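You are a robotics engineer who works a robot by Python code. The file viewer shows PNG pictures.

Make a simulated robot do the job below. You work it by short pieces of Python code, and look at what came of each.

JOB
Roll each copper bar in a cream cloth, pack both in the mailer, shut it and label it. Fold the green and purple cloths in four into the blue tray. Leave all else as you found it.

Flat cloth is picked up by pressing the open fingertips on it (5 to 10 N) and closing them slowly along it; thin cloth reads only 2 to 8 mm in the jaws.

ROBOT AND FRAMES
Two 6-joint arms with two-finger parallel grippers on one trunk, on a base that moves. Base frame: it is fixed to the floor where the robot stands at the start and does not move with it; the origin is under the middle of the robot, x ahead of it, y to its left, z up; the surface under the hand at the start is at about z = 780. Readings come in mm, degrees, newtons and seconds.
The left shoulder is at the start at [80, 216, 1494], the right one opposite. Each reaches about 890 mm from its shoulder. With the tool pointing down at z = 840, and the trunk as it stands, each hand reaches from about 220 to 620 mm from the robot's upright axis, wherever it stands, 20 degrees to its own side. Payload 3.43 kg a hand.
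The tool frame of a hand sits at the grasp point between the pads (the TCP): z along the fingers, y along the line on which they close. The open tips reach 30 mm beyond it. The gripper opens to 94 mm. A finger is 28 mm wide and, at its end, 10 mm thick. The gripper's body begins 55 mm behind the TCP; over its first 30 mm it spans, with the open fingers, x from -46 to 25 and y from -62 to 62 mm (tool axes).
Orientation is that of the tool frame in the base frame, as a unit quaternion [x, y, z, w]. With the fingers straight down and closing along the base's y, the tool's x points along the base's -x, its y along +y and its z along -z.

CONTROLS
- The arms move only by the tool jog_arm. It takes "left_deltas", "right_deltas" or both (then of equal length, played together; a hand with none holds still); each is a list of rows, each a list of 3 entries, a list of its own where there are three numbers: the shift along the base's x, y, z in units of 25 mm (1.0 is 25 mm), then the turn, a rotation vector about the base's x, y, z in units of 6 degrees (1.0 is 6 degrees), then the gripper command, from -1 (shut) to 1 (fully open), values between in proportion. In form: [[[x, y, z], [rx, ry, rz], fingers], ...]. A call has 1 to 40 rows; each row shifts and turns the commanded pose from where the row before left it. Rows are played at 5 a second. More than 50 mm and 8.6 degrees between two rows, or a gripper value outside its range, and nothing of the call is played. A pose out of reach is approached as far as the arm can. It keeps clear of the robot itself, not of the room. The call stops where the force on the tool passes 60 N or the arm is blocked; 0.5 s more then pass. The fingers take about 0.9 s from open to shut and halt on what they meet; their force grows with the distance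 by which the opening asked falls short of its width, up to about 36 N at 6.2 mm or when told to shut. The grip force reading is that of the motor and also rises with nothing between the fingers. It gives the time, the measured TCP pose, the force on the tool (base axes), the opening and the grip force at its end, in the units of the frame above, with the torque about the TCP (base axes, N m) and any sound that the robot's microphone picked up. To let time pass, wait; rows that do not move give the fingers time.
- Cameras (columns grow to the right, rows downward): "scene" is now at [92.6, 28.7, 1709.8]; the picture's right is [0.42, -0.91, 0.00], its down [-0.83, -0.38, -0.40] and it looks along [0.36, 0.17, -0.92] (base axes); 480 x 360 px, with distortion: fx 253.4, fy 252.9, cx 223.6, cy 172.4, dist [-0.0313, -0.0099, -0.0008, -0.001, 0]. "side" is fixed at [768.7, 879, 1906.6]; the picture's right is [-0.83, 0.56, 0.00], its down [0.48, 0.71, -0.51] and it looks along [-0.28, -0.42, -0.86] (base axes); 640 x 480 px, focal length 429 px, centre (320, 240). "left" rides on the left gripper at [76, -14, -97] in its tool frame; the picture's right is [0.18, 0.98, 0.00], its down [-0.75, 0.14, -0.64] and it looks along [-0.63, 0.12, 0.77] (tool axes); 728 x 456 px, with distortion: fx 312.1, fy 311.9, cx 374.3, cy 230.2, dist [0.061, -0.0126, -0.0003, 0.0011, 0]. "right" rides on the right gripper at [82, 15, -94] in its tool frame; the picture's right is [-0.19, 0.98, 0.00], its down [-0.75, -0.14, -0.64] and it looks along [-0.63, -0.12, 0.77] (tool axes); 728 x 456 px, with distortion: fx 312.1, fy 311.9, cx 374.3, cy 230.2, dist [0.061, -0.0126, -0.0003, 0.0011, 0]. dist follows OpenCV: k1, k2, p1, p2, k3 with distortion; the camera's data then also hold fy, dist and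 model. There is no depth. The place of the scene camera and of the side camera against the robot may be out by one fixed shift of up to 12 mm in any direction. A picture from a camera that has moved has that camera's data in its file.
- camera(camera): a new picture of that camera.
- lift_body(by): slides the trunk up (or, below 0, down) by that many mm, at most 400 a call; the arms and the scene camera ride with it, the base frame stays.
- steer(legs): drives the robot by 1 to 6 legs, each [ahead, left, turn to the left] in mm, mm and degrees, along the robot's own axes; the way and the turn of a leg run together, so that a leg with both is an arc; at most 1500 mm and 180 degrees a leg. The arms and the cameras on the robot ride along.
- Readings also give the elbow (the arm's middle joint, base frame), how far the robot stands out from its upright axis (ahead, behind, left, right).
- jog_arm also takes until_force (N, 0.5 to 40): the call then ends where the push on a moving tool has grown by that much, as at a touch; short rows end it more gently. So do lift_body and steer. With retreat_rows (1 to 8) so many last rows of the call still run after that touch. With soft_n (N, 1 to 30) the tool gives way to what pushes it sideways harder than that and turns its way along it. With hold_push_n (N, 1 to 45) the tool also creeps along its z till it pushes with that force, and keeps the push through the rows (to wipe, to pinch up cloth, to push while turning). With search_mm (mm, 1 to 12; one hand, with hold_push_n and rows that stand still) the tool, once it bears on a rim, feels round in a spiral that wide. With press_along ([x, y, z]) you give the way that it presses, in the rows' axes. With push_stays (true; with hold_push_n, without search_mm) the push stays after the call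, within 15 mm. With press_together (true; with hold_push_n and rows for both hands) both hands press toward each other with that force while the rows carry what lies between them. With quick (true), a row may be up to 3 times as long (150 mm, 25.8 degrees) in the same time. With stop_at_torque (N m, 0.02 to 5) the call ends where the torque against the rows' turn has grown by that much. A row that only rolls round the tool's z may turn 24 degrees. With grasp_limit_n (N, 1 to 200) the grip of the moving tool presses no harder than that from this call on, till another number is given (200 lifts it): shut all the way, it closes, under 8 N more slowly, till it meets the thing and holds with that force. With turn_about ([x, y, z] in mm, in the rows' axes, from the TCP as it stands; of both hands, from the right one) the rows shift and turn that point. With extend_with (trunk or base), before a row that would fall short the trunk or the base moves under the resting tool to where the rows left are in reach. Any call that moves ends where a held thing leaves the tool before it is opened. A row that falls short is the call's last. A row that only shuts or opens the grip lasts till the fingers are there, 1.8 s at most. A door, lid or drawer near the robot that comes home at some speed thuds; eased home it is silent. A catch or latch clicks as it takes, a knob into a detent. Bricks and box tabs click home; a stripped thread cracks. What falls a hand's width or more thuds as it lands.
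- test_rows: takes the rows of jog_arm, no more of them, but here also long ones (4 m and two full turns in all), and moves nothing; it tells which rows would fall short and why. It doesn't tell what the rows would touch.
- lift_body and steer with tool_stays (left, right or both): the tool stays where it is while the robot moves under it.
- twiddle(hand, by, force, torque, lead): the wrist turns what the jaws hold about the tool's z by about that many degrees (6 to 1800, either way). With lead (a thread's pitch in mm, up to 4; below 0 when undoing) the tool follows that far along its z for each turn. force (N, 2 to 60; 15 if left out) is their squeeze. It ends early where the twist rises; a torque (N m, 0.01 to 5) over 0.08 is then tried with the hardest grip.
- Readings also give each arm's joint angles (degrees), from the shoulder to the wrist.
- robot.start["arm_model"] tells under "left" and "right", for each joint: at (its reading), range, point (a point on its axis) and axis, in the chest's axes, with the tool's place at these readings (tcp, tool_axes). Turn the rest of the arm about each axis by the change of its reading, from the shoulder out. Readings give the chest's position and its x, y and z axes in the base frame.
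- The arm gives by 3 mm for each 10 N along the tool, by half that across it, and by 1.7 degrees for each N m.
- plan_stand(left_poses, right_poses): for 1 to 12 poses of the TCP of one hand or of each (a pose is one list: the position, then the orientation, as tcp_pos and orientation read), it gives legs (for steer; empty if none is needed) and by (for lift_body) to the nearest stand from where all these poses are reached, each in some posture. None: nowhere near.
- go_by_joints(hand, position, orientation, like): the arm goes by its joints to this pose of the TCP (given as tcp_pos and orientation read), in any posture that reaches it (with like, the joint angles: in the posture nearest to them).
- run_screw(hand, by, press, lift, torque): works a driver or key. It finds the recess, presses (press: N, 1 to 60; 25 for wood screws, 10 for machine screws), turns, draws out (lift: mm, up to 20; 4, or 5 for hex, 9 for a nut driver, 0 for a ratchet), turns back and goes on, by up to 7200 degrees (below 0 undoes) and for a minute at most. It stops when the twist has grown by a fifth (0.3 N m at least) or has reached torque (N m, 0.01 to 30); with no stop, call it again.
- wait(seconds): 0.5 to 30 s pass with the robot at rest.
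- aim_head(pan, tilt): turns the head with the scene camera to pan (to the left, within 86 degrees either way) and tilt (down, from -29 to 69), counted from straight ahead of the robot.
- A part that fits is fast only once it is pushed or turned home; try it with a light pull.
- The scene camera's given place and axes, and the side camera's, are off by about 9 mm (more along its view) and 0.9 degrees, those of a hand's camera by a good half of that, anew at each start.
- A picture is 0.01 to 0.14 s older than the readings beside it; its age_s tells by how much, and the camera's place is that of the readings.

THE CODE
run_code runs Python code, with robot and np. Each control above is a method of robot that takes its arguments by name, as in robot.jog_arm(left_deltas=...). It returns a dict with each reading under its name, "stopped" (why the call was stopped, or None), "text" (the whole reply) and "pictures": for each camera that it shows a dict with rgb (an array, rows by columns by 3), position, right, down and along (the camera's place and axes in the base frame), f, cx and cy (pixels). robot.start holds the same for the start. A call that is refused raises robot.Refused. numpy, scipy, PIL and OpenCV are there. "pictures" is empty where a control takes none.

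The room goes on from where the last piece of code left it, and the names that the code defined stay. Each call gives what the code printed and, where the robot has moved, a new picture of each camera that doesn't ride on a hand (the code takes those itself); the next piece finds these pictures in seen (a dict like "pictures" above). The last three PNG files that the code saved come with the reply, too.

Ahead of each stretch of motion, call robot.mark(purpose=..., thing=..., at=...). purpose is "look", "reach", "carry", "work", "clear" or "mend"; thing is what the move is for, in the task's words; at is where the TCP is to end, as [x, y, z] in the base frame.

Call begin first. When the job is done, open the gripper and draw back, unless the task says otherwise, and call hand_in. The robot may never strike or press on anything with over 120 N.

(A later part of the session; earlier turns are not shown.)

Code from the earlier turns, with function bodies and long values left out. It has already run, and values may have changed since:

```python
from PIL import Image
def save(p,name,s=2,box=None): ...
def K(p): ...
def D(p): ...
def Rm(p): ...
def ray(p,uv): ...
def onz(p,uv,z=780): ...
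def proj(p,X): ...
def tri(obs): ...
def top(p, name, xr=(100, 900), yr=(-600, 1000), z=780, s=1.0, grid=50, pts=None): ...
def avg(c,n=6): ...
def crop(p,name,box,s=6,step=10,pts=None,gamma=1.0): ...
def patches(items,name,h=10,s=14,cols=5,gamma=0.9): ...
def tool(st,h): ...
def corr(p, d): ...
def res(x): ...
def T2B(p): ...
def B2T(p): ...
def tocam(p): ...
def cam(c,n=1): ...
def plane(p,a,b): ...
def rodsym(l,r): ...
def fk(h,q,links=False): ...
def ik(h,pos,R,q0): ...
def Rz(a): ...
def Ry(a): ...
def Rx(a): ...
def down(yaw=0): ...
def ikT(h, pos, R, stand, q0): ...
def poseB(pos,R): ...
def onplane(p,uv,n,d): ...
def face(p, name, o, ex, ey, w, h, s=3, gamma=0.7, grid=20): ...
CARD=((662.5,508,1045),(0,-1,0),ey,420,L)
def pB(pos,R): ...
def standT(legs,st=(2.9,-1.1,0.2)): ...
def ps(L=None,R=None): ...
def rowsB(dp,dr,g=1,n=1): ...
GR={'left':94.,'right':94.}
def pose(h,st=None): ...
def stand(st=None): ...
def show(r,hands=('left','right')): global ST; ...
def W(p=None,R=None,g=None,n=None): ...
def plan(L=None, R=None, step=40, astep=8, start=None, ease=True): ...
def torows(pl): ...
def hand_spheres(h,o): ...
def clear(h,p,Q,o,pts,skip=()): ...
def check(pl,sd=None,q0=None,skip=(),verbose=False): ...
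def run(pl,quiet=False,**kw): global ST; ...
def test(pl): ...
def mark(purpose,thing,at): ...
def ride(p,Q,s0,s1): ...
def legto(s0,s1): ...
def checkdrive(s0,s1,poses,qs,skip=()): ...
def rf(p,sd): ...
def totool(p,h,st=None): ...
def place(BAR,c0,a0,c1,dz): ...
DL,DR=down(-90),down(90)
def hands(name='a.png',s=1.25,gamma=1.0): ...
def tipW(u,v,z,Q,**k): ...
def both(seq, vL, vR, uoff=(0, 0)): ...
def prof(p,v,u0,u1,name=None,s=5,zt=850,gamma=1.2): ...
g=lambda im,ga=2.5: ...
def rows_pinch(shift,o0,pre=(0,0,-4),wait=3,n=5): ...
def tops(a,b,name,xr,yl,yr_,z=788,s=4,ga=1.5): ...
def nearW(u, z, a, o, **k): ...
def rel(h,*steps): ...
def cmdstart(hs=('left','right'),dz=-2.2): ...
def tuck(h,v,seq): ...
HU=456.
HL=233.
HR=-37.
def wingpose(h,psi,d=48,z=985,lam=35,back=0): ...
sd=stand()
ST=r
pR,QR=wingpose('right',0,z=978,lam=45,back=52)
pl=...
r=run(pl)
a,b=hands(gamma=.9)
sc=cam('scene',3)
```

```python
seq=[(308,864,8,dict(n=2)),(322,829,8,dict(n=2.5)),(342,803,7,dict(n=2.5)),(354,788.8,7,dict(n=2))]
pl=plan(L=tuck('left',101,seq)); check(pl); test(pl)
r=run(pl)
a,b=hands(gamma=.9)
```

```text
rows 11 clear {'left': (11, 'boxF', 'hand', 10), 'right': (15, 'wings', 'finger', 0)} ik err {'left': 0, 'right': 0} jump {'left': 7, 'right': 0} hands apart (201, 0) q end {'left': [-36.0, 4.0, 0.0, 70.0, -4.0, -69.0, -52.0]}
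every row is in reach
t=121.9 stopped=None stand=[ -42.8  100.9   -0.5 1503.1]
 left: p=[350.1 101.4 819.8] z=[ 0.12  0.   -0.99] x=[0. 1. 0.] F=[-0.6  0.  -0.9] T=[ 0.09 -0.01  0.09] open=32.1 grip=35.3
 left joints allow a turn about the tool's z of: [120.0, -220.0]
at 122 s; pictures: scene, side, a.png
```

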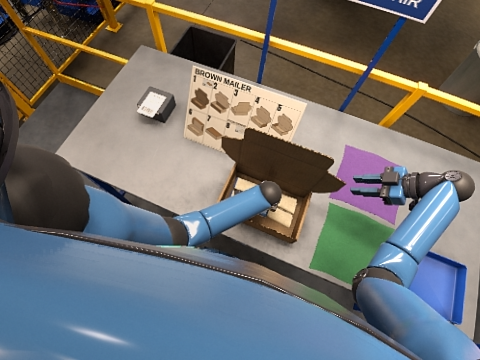

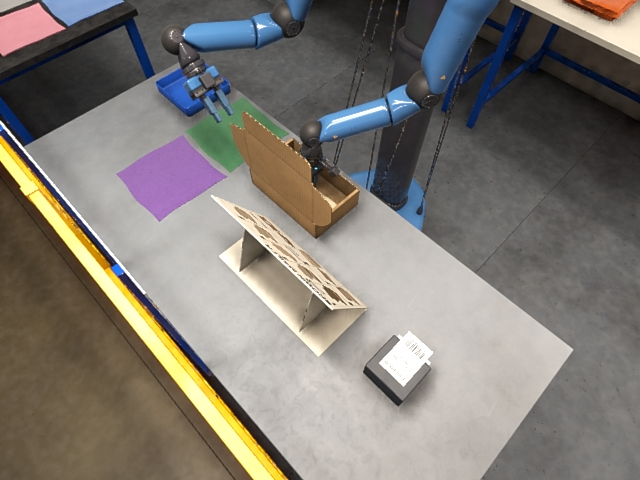

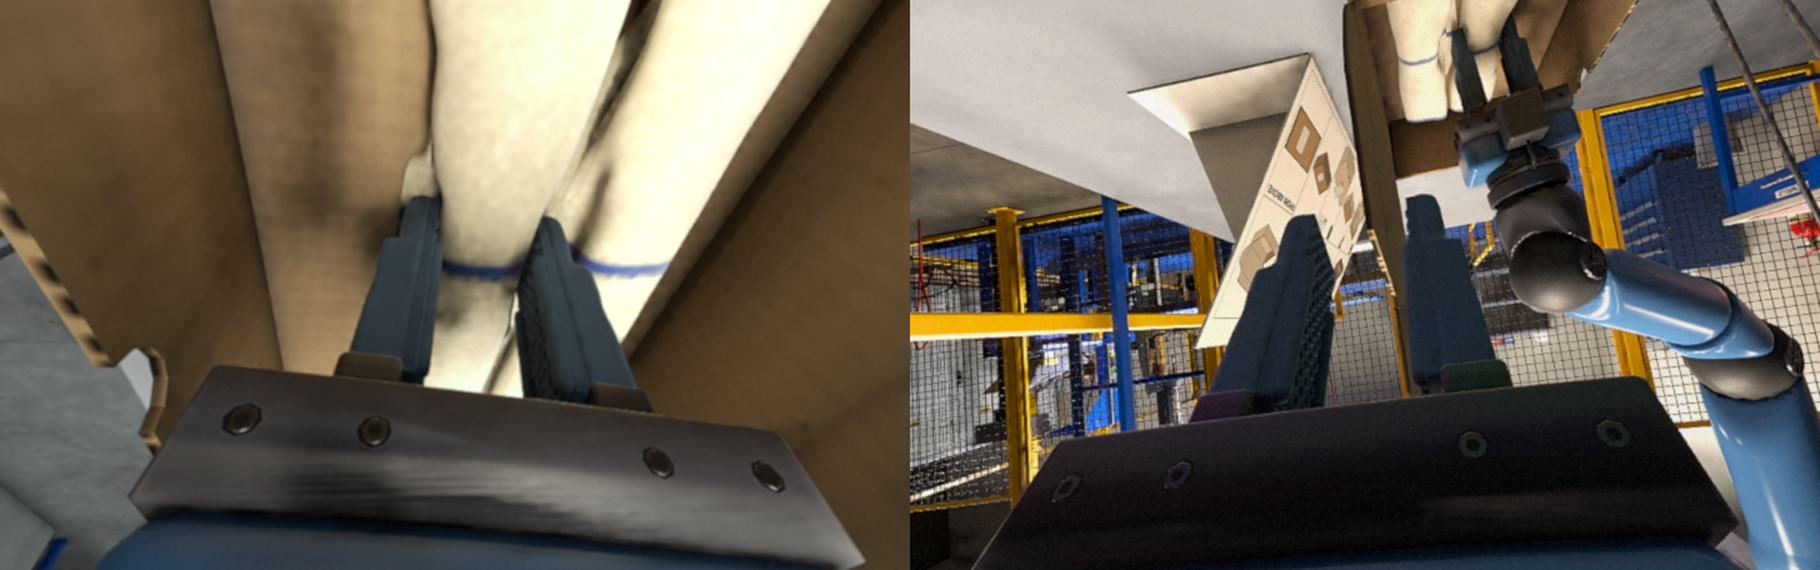

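```python
mark('clear','rolled copper bar',(340,101,900))
r=run(plan(L=tuck('left',101.3,[(351,790.5,7,dict(g=43,n=1))]),ease=False),quiet=True)
pL,QL=wingpose('left',0,z=978,lam=45,back=52)
pl=plan(L=[tipW(348,104,860,Ry(-7)@DL,n=2.5),tipW(355,205,950,Rx(-14)@Ry(-7)@DL,g=36),tipW(395,318,1005,Rx(-36)@Ry(-3)@DL,g=32),W(pL,QL,30,n=2.5)])
check(pl); test(pl)
mark('reach','mailer',pL)
r=run(pl)
a,b=hands(gamma=.9)
sc=cam('scene',4); s_=cam('side',4); crop(sc,'b.png',(180,110,360,260),s=7,gamma=1.0)
Image.fromarray(np.hstack([top(p,None,xr=(260,470),yr=(-60,260),z=792,s=2.6,grid=20) for p in (a,b)])).save('c.png')
```

```text
rows 15 clear {'left': (6, 'wings', 'finger', 13), 'right': (15, 'wings', 'finger', 0)} ik err {'left': 0, 'right': 0} jump {'left': 11, 'right': 0} hands apart (199, 3) q end {'left': [22.0, 15.0, 0.0, 85.0, 45.0, -112.0, -99.0]}
every row is in reach
t=126.6 stopped=None stand=[ -42.1  101.2   -0.5 1503.1]
 left: p=[ 455.7  340.1 1035.5] z=[-0.   -0.71 -0.71] x=[-0.    0.71 -0.71] F=[-1.2 -0.6 -1.7] T=[-0.11 -0.01  0.24] open=30.8 grip=0.1
 left joints allow a turn about the tool's z of: [70.0, -270.0]
at 127 s; pictures: scene, side, a.png, b.png, c.png
```

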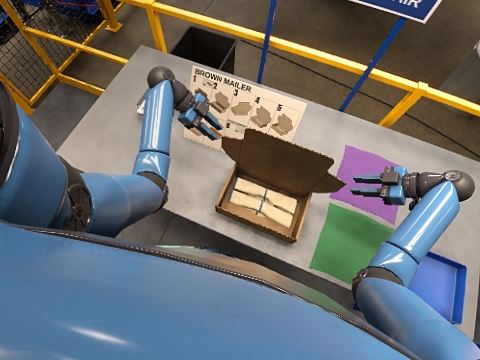

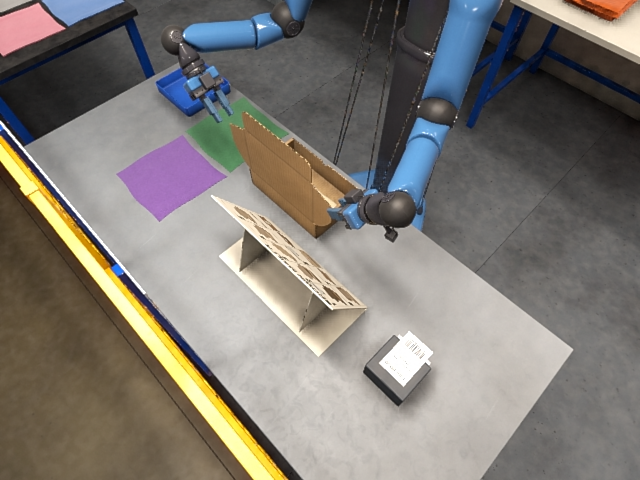

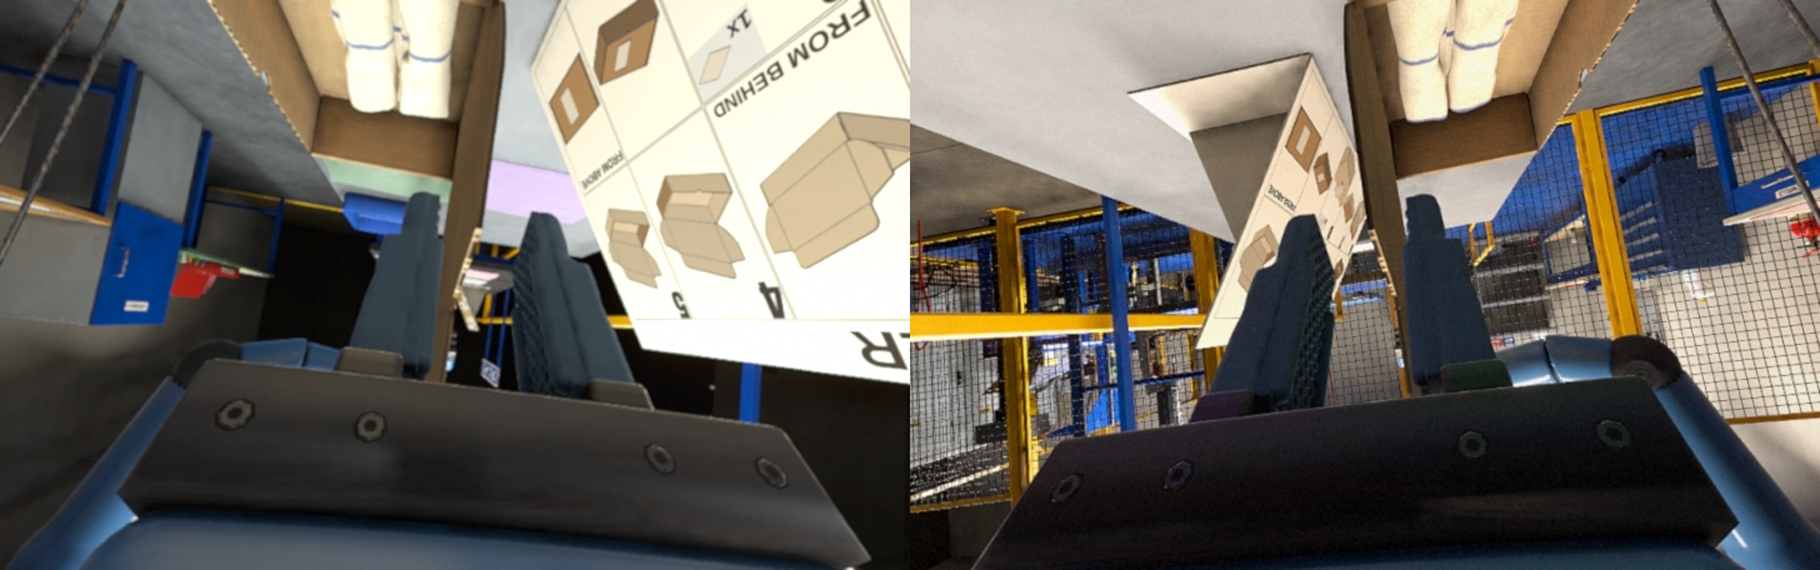

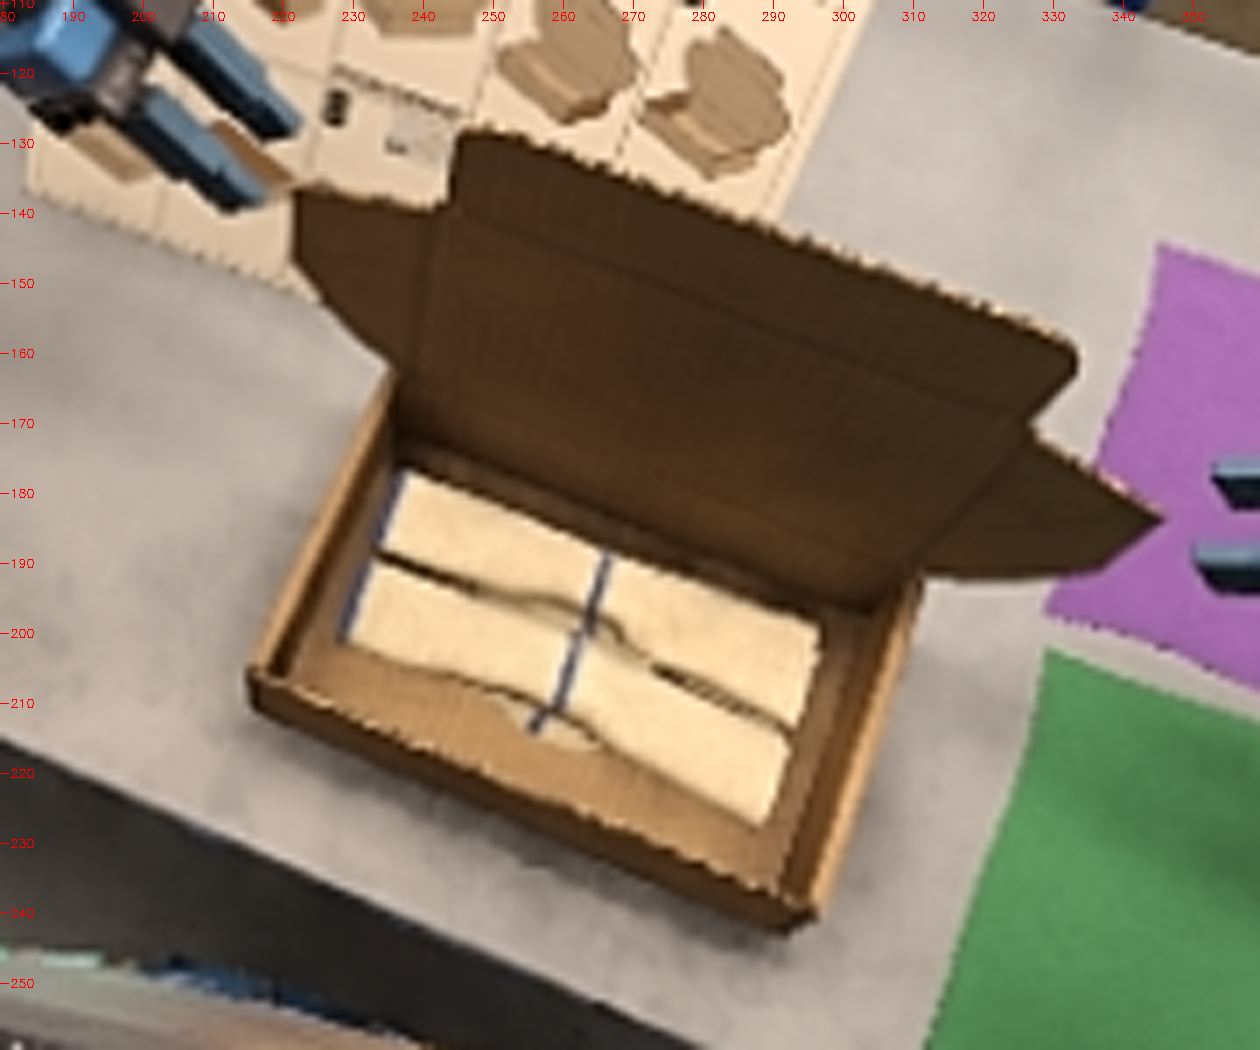

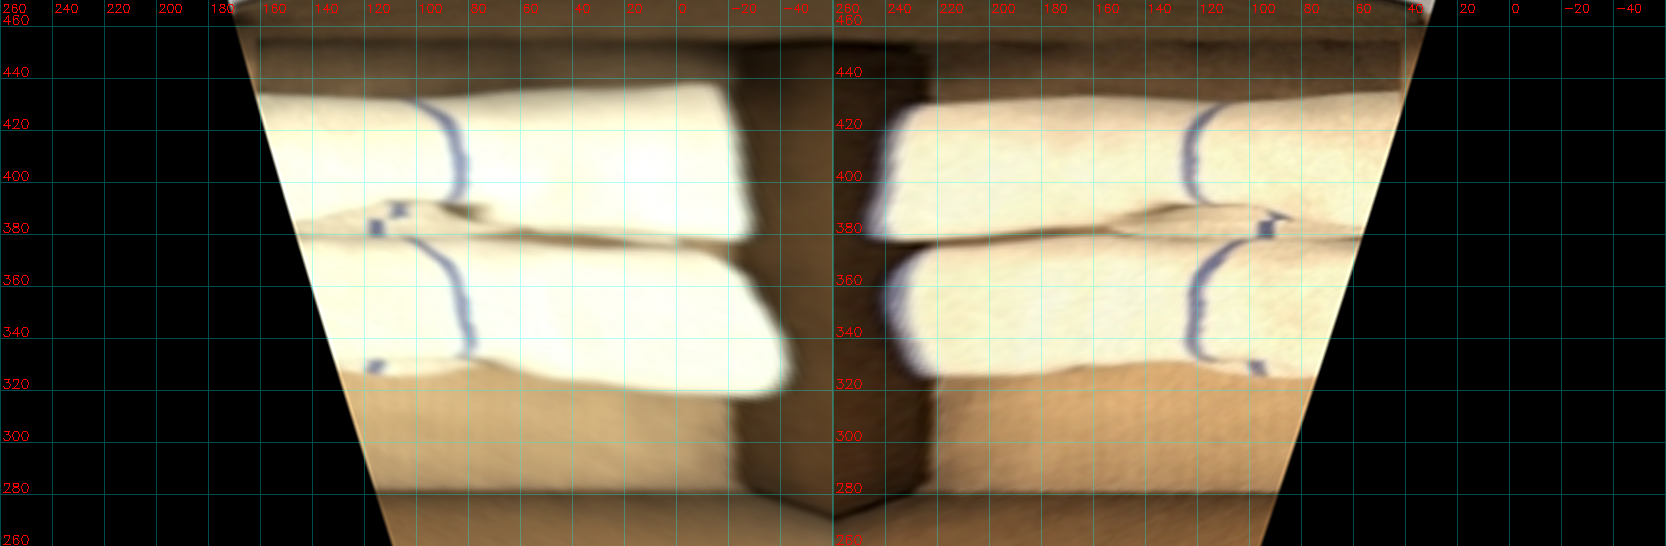

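```python
a=cam('left',3); b=cam('right',3)
f1=face(a,None,*CARD,s=4,gamma=1.4,grid=0)[600:1200,960:1680]; f2=face(b,None,*CARD,s=4,gamma=1.0,grid=0)[600:1200,960:1680]
Image.fromarray(np.hstack([f1,f2])).save('a.png')
def mod(h,psi=0):
    s=1 if h=='left' else -1; w=np.array([-np.sin(np.radians(psi)),s*np.cos(np.radians(psi)),0]); o=np.array([HU,HL if h=='left' else HR,0])
    return np.array([o+d*w+[0,0,z] for d,z in [(0,1035),(71,1007),(71,940),(0,862)]])
Image.fromarray(np.hstack([crop(a,None,(300,0,460,320),s=3.2,step=20,pts=proj(a,mod('left')),gamma=.7),crop(b,None,(290,0,450,320),s=3.2,step=20,pts=proj(b,mod('right')),gamma=.6)])).save('b.png')
Image.fromarray(np.hstack([face(sc,None,(454,340,1140),(0,-1,0),(0,0,-1),500,380,s=1.9,gamma=.5),face(s_,None,(458,340,1140),(0,-1,0),(0,0,-1),500,380,s=1.9)])).save('c.png')
```

```text
at 127 s; pictures: a.png, b.png, c.png
```

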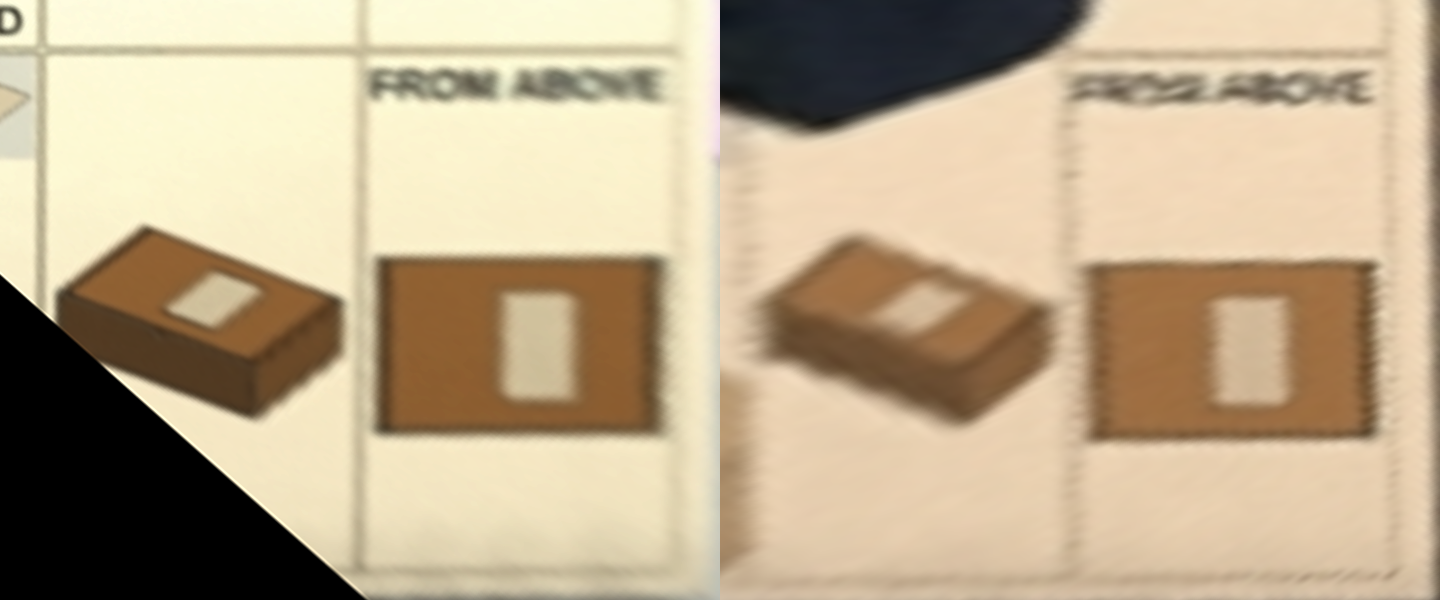

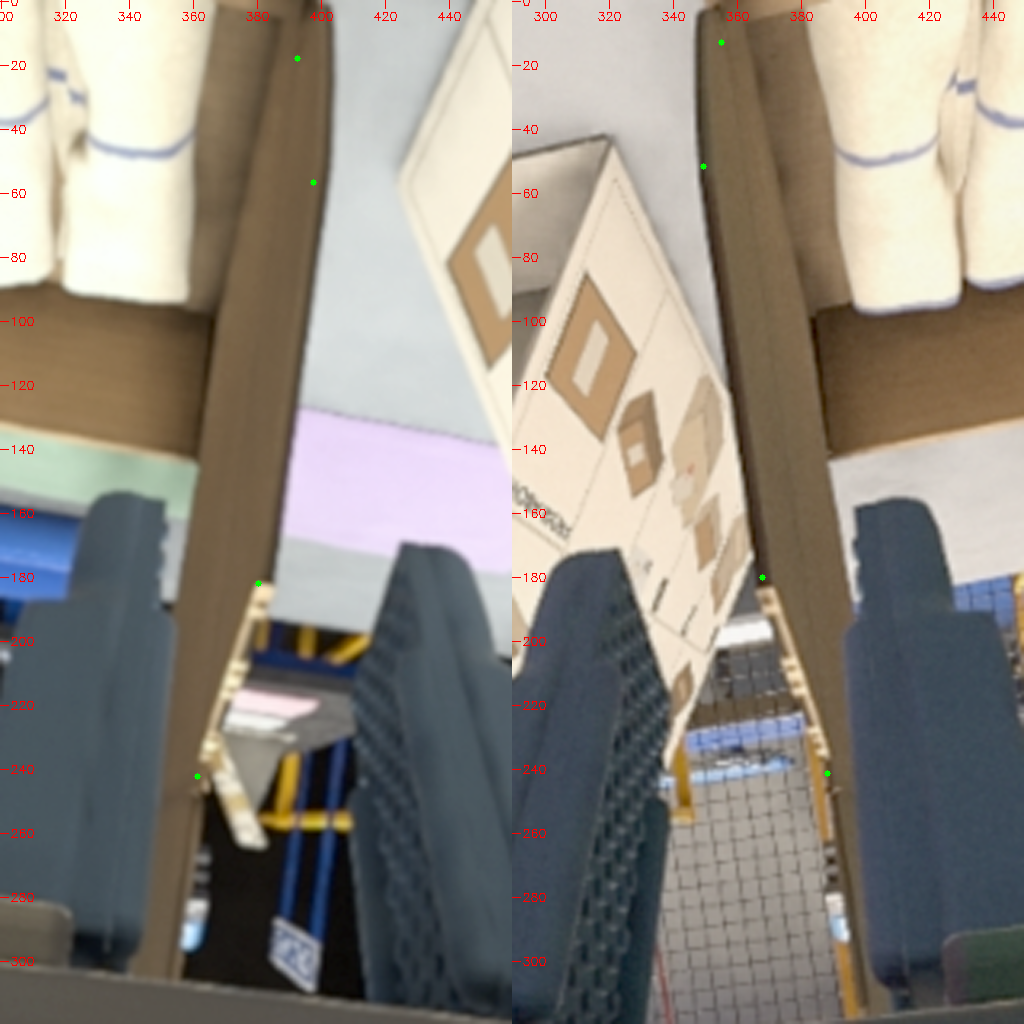

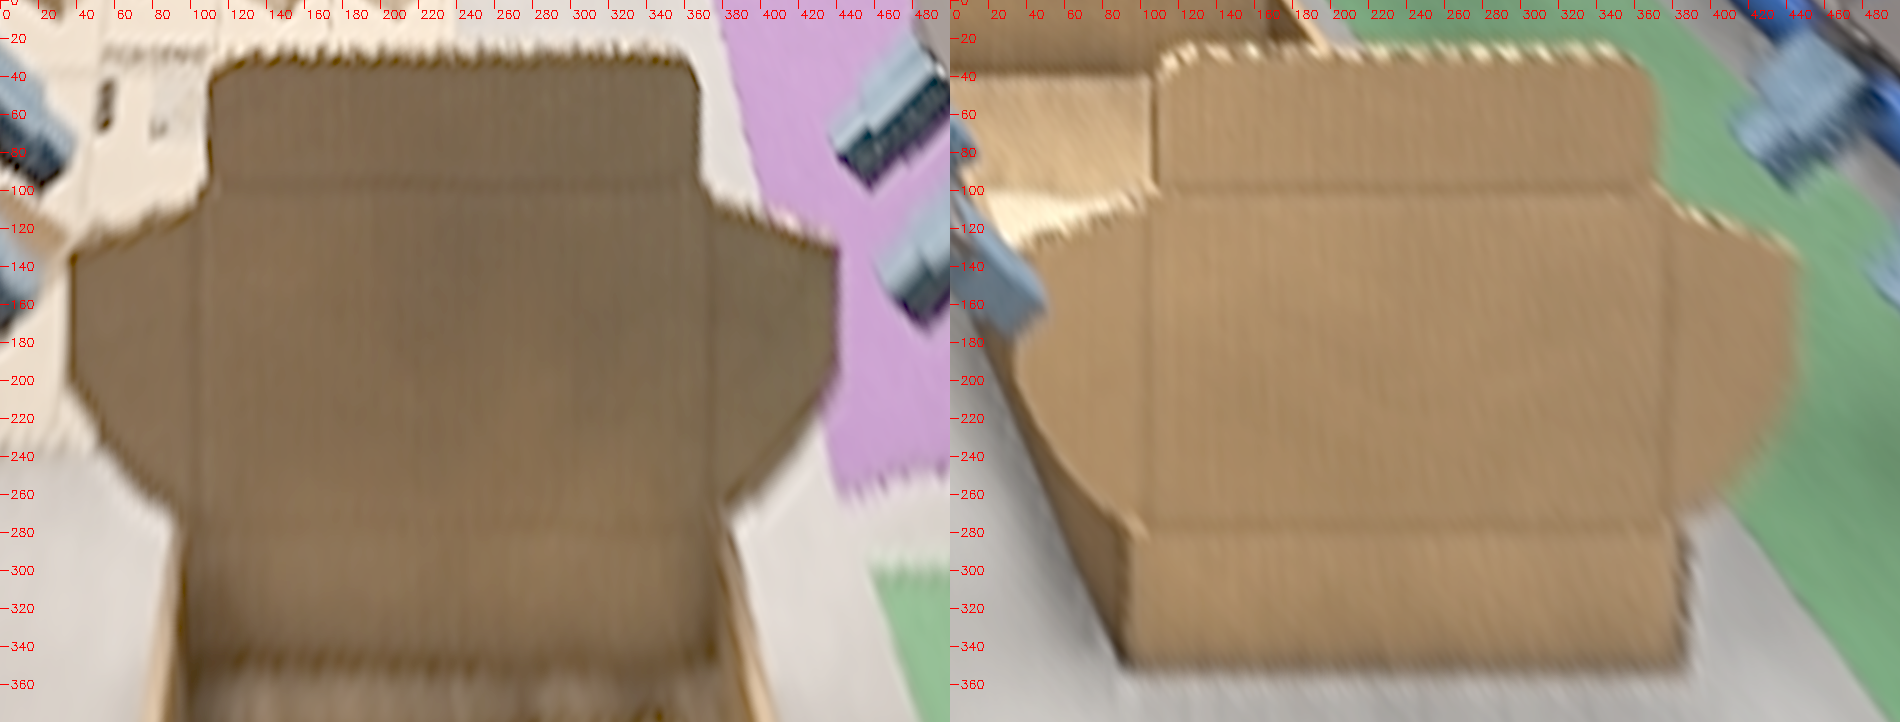

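```python
HU,HL,HR=456.3,234.5,-35.
def wingW(psi,back=0,**k): return {h:W(*wingpose(h,psi,z=978,lam=45,back=back),**k) for h in ('left','right')}
def LR(ws): return dict(L=[w['left'] for w in ws],R=[w['right'] for w in ws])
pl=plan(**LR([wingW(0,0,n=3),wingW(0,0,g=3.5,n=1),wingW(0,0,n=1)]),ease=False)
check(pl,skip=('wings',)); test(pl)
r=run(pl)
a,b=hands(gamma=.8)
pl=plan(**LR([wingW(p) for p in np.linspace(0,112,15)[1:]]),astep=7)
check(pl,skip=('wings',)); test(pl)
```

```text
rows 5 clear {'left': (41, 'lid', 'finger', 4), 'right': (39, 'lid', 'finger', 4)} ik err {'left': 0, 'right': 0} jump {'left': 4, 'right': 4} hands apart (311, 0) q end {'left': [18.0, 13.0, 0.0, 81.0, 44.0, -105.0, -100.0], 'right': [17.0, 14.0, 0.0, 80.0, 44.0, -105.0, -100.0]}
every row is in reach
t=129.4 stopped=None stand=[ -41.9  100.9   -0.5 1503.1]
 left: p=[456.8 302.8 999.3] z=[ 0.   -0.71 -0.71] x=[ 0.    0.71 -0.71] F=[-0.2  0.9 -0.2] T=[-0.11  0.05  0.11] open=6.2 grip=31.8
 right: p=[ 456.  -104.2  999.4] z=[-0.    0.71 -0.71] x=[ 0.   -0.71 -0.71] F=[ 1.7  1.9 -0.3] T=[-0.48  0.37  0.1 ] open=6.2 grip=32.4
 left_mean force: [0.11, 0.59, -0.13]
 right_mean force: [0.8, 2.32, -0.28]
 left joints allow a turn about the tool's z of: [70.0, -270.0]
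 right joints allow a turn about the tool's z of: [270.0, -70.0]
rows 19 clear {'left': (30, 'lid', 'finger', 19), 'right': (30, 'lid', 'finger', 19)} ik err {'left': 0, 'right': 0} jump {'left': 17, 'right': 16} hands apart (33, 19) q end {'left': [-36.0, -13.0, 0.0, 110.0, -39.0, -74.0, 62.0], 'right': [-36.0, -13.0, 0.0, 110.0, -39.0, -73.0, 61.0]}
every row is in reach
at 130 s; pictures: scene, side, a.png
```

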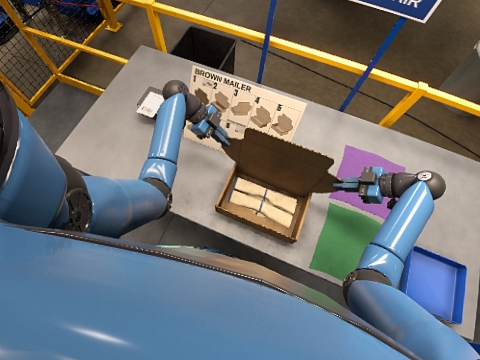

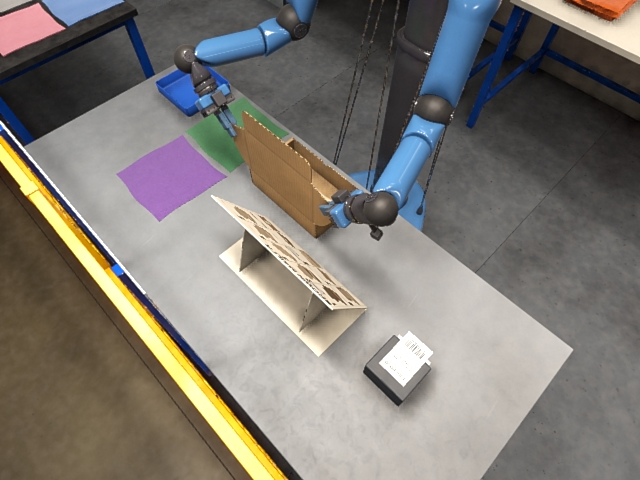

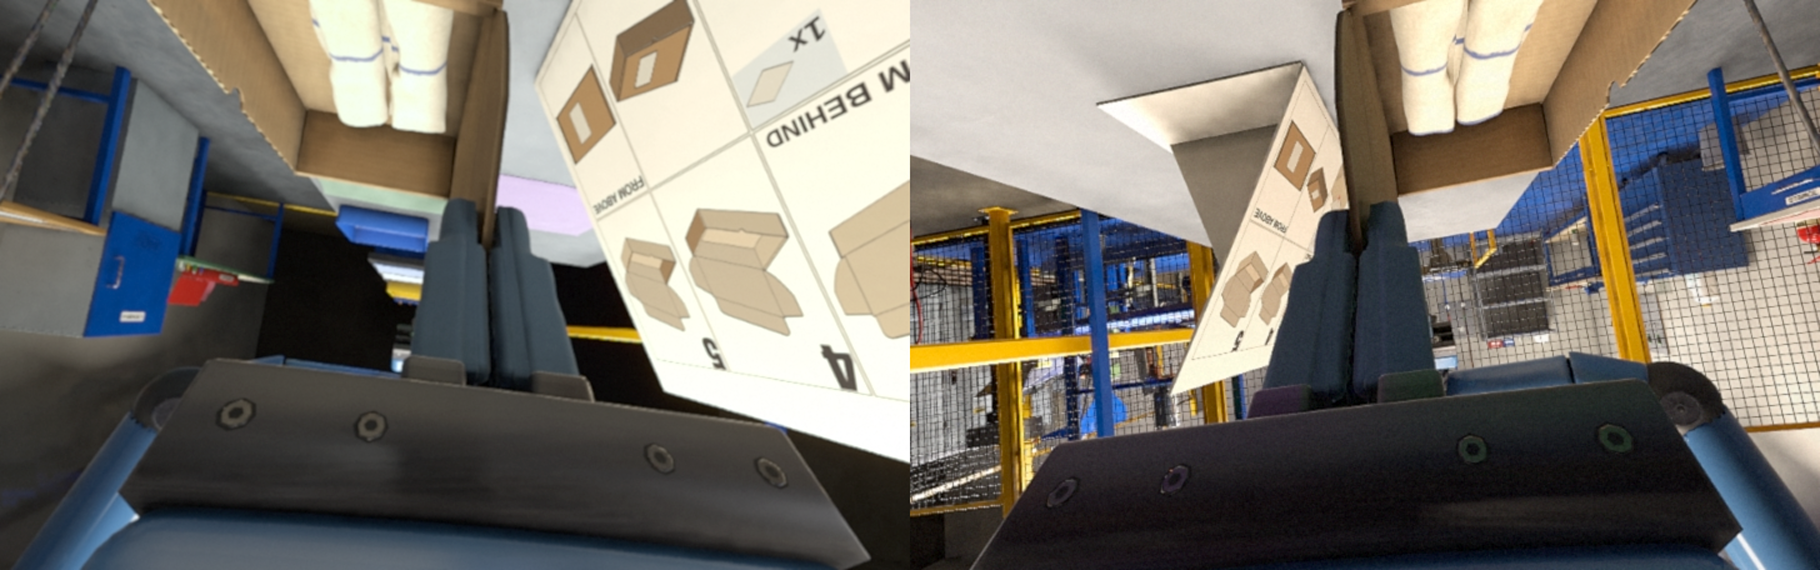

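```python
GR.update(left=8,right=8)
pl=plan(**LR([wingW(p,g=8) for p in np.linspace(0,112,15)[1:]]),astep=6.5)
mark('work','mailer',pl['left'][0][-1])
r=run(pl)
a,b=hands(gamma=.8)
sc=cam('scene',3); s_=cam('side',3); crop(s_,'b.png',(220,80,420,260),s=7,gamma=.9)
```

```text
t=133.9 stopped=None stand=[ -42.6  101.1   -0.5 1503.1]
 left: p=[391.7 209.8 999.3] z=[ 0.66  0.26 -0.7 ] x=[-0.65 -0.27 -0.71] F=[-2.8  2.8 -0.1] T=[ 0.01 -0.35 -0.25] open=8.3 grip=0.4
 right: p=[ 391.7   -9.4 1000.4] z=[ 0.66 -0.27 -0.71] x=[-0.65  0.26 -0.71] F=[-0.1 -0.6  1.3] T=[ 0.14  0.27 -0.14] open=8.1 grip=0.6
 left joints allow a turn about the tool's z of: [230.0, -110.0]
 right joints allow a turn about the tool's z of: [110.0, -230.0]
at 134 s; pictures: scene, side, a.png, b.png
```

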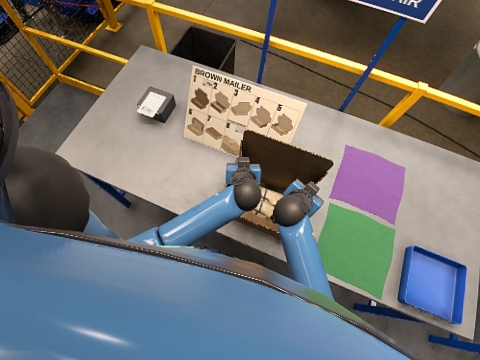

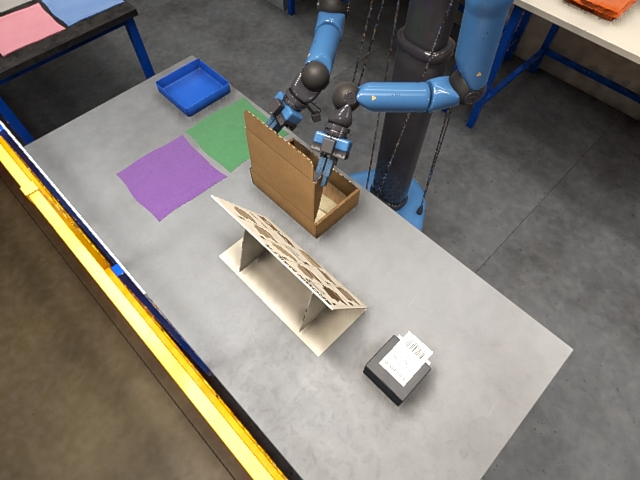

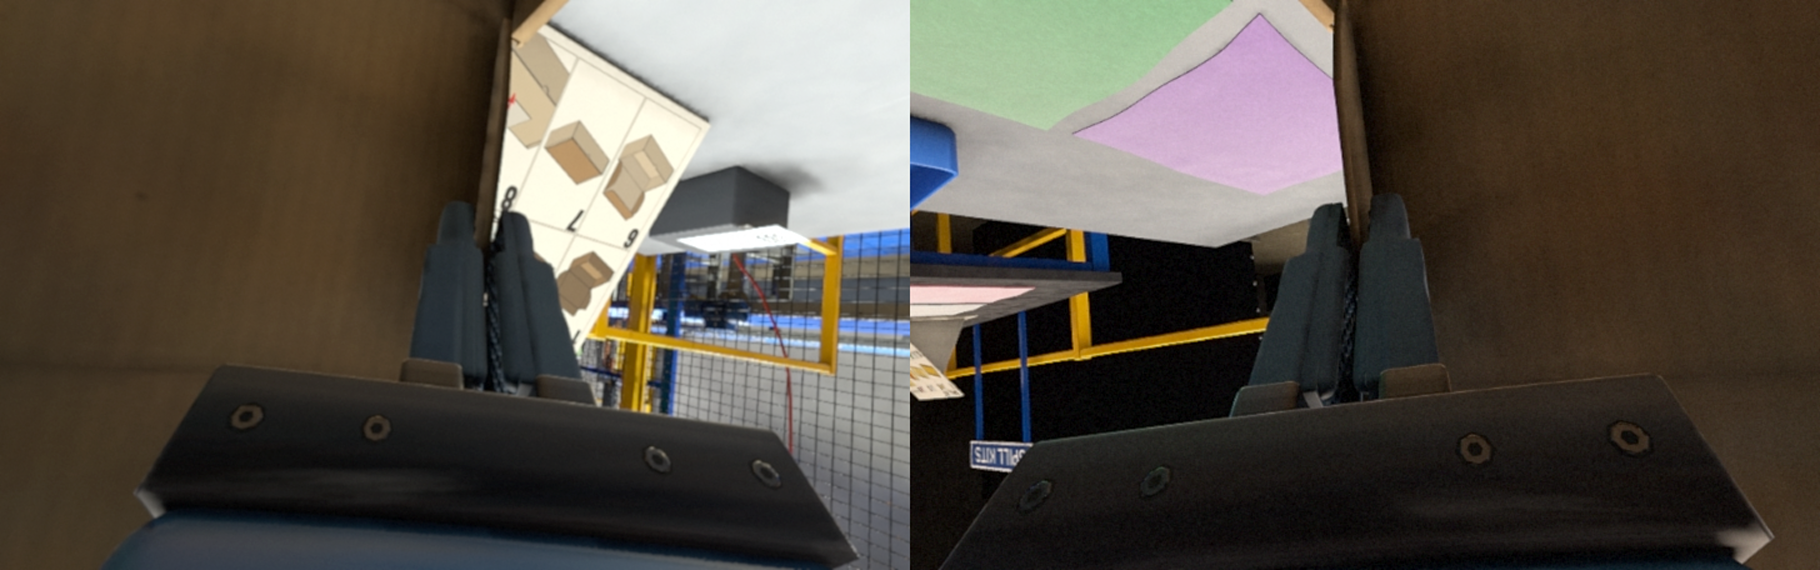

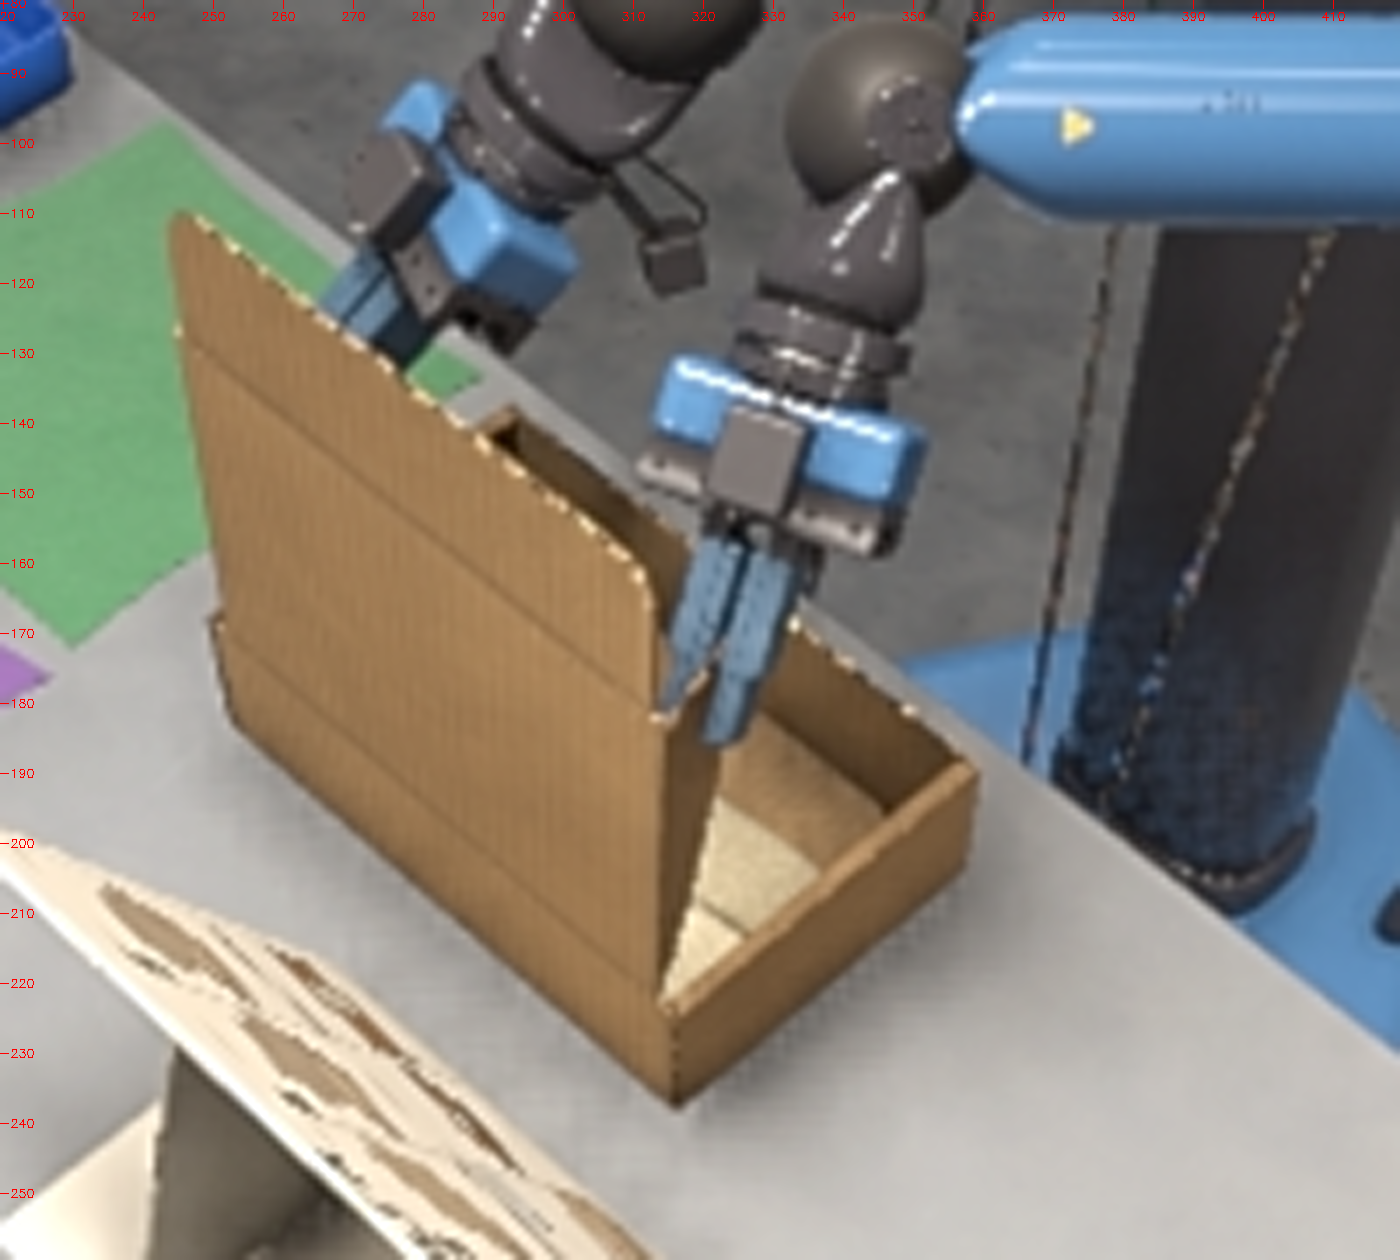

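```python
r=run(plan(L=[W(g=64,n=1),W(n=1)],R=[W(g=64),W()],ease=False))
a,b=hands(gamma=.8)
sc=cam('scene',3); s_=cam('side',3)
def wmod(h,psi,phi=0):
    s=1 if h=='left' else -1; w=np.array([-np.sin(np.radians(psi)),s*np.cos(np.radians(psi)),0]); o=np.array([0,HL if h=='left' else HR,0])
    X=np.array([o+d*w+[0,0,z-861] for d,z in [(0,1035),(69,1008),(69,940),(45,900),(0,864)]])
    return X@Ry(-phi).T+[HU,0,861]
crop(s_,'b.png',(280,140,380,250),s=10,gamma=.9,pts=proj(s_,np.array([wmod('left',p)[1] for p in range(60,121,10)])))
Image.fromarray(np.hstack([crop(a,None,(250,0,560,300),s=2.8,step=0,gamma=.7,pts=proj(a,np.array([wmod('left',p)[2] for p in range(70,121,10)]))),crop(b,None,(200,0,510,300),s=2.8,step=0,gamma=.7,pts=proj(b,np.array([wmod('right',p)[2] for p in range(70,121,10)])))])).save('c.png')
```

```text
t=135.9 stopped=None stand=[ -42.9  100.9   -0.5 1503.1]
 left: p=[391.5 209.  999. ] z=[ 0.66  0.26 -0.71] x=[-0.65 -0.27 -0.71] F=[-3.6  1.2 -1.8] T=[ 0.23 -0.57 -0.26] open=64.3 grip=0.0
 right: p=[391.7  -9.5 999.6] z=[ 0.66 -0.27 -0.71] x=[-0.65  0.26 -0.71] F=[-0.7  0.3  1.4] T=[ 0.07  0.17 -0.11] open=63.8 grip=0.6
 left_mean force: [-3.85, 0.84, -1.78]
 right_mean force: [-0.98, 0.07, 1.07]
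 left joints allow a turn about the tool's z of: [230.0, -110.0]
 right joints allow a turn about the tool's z of: [110.0, -230.0]
at 136 s; pictures: scene, side, a.png, b.png, c.png
```

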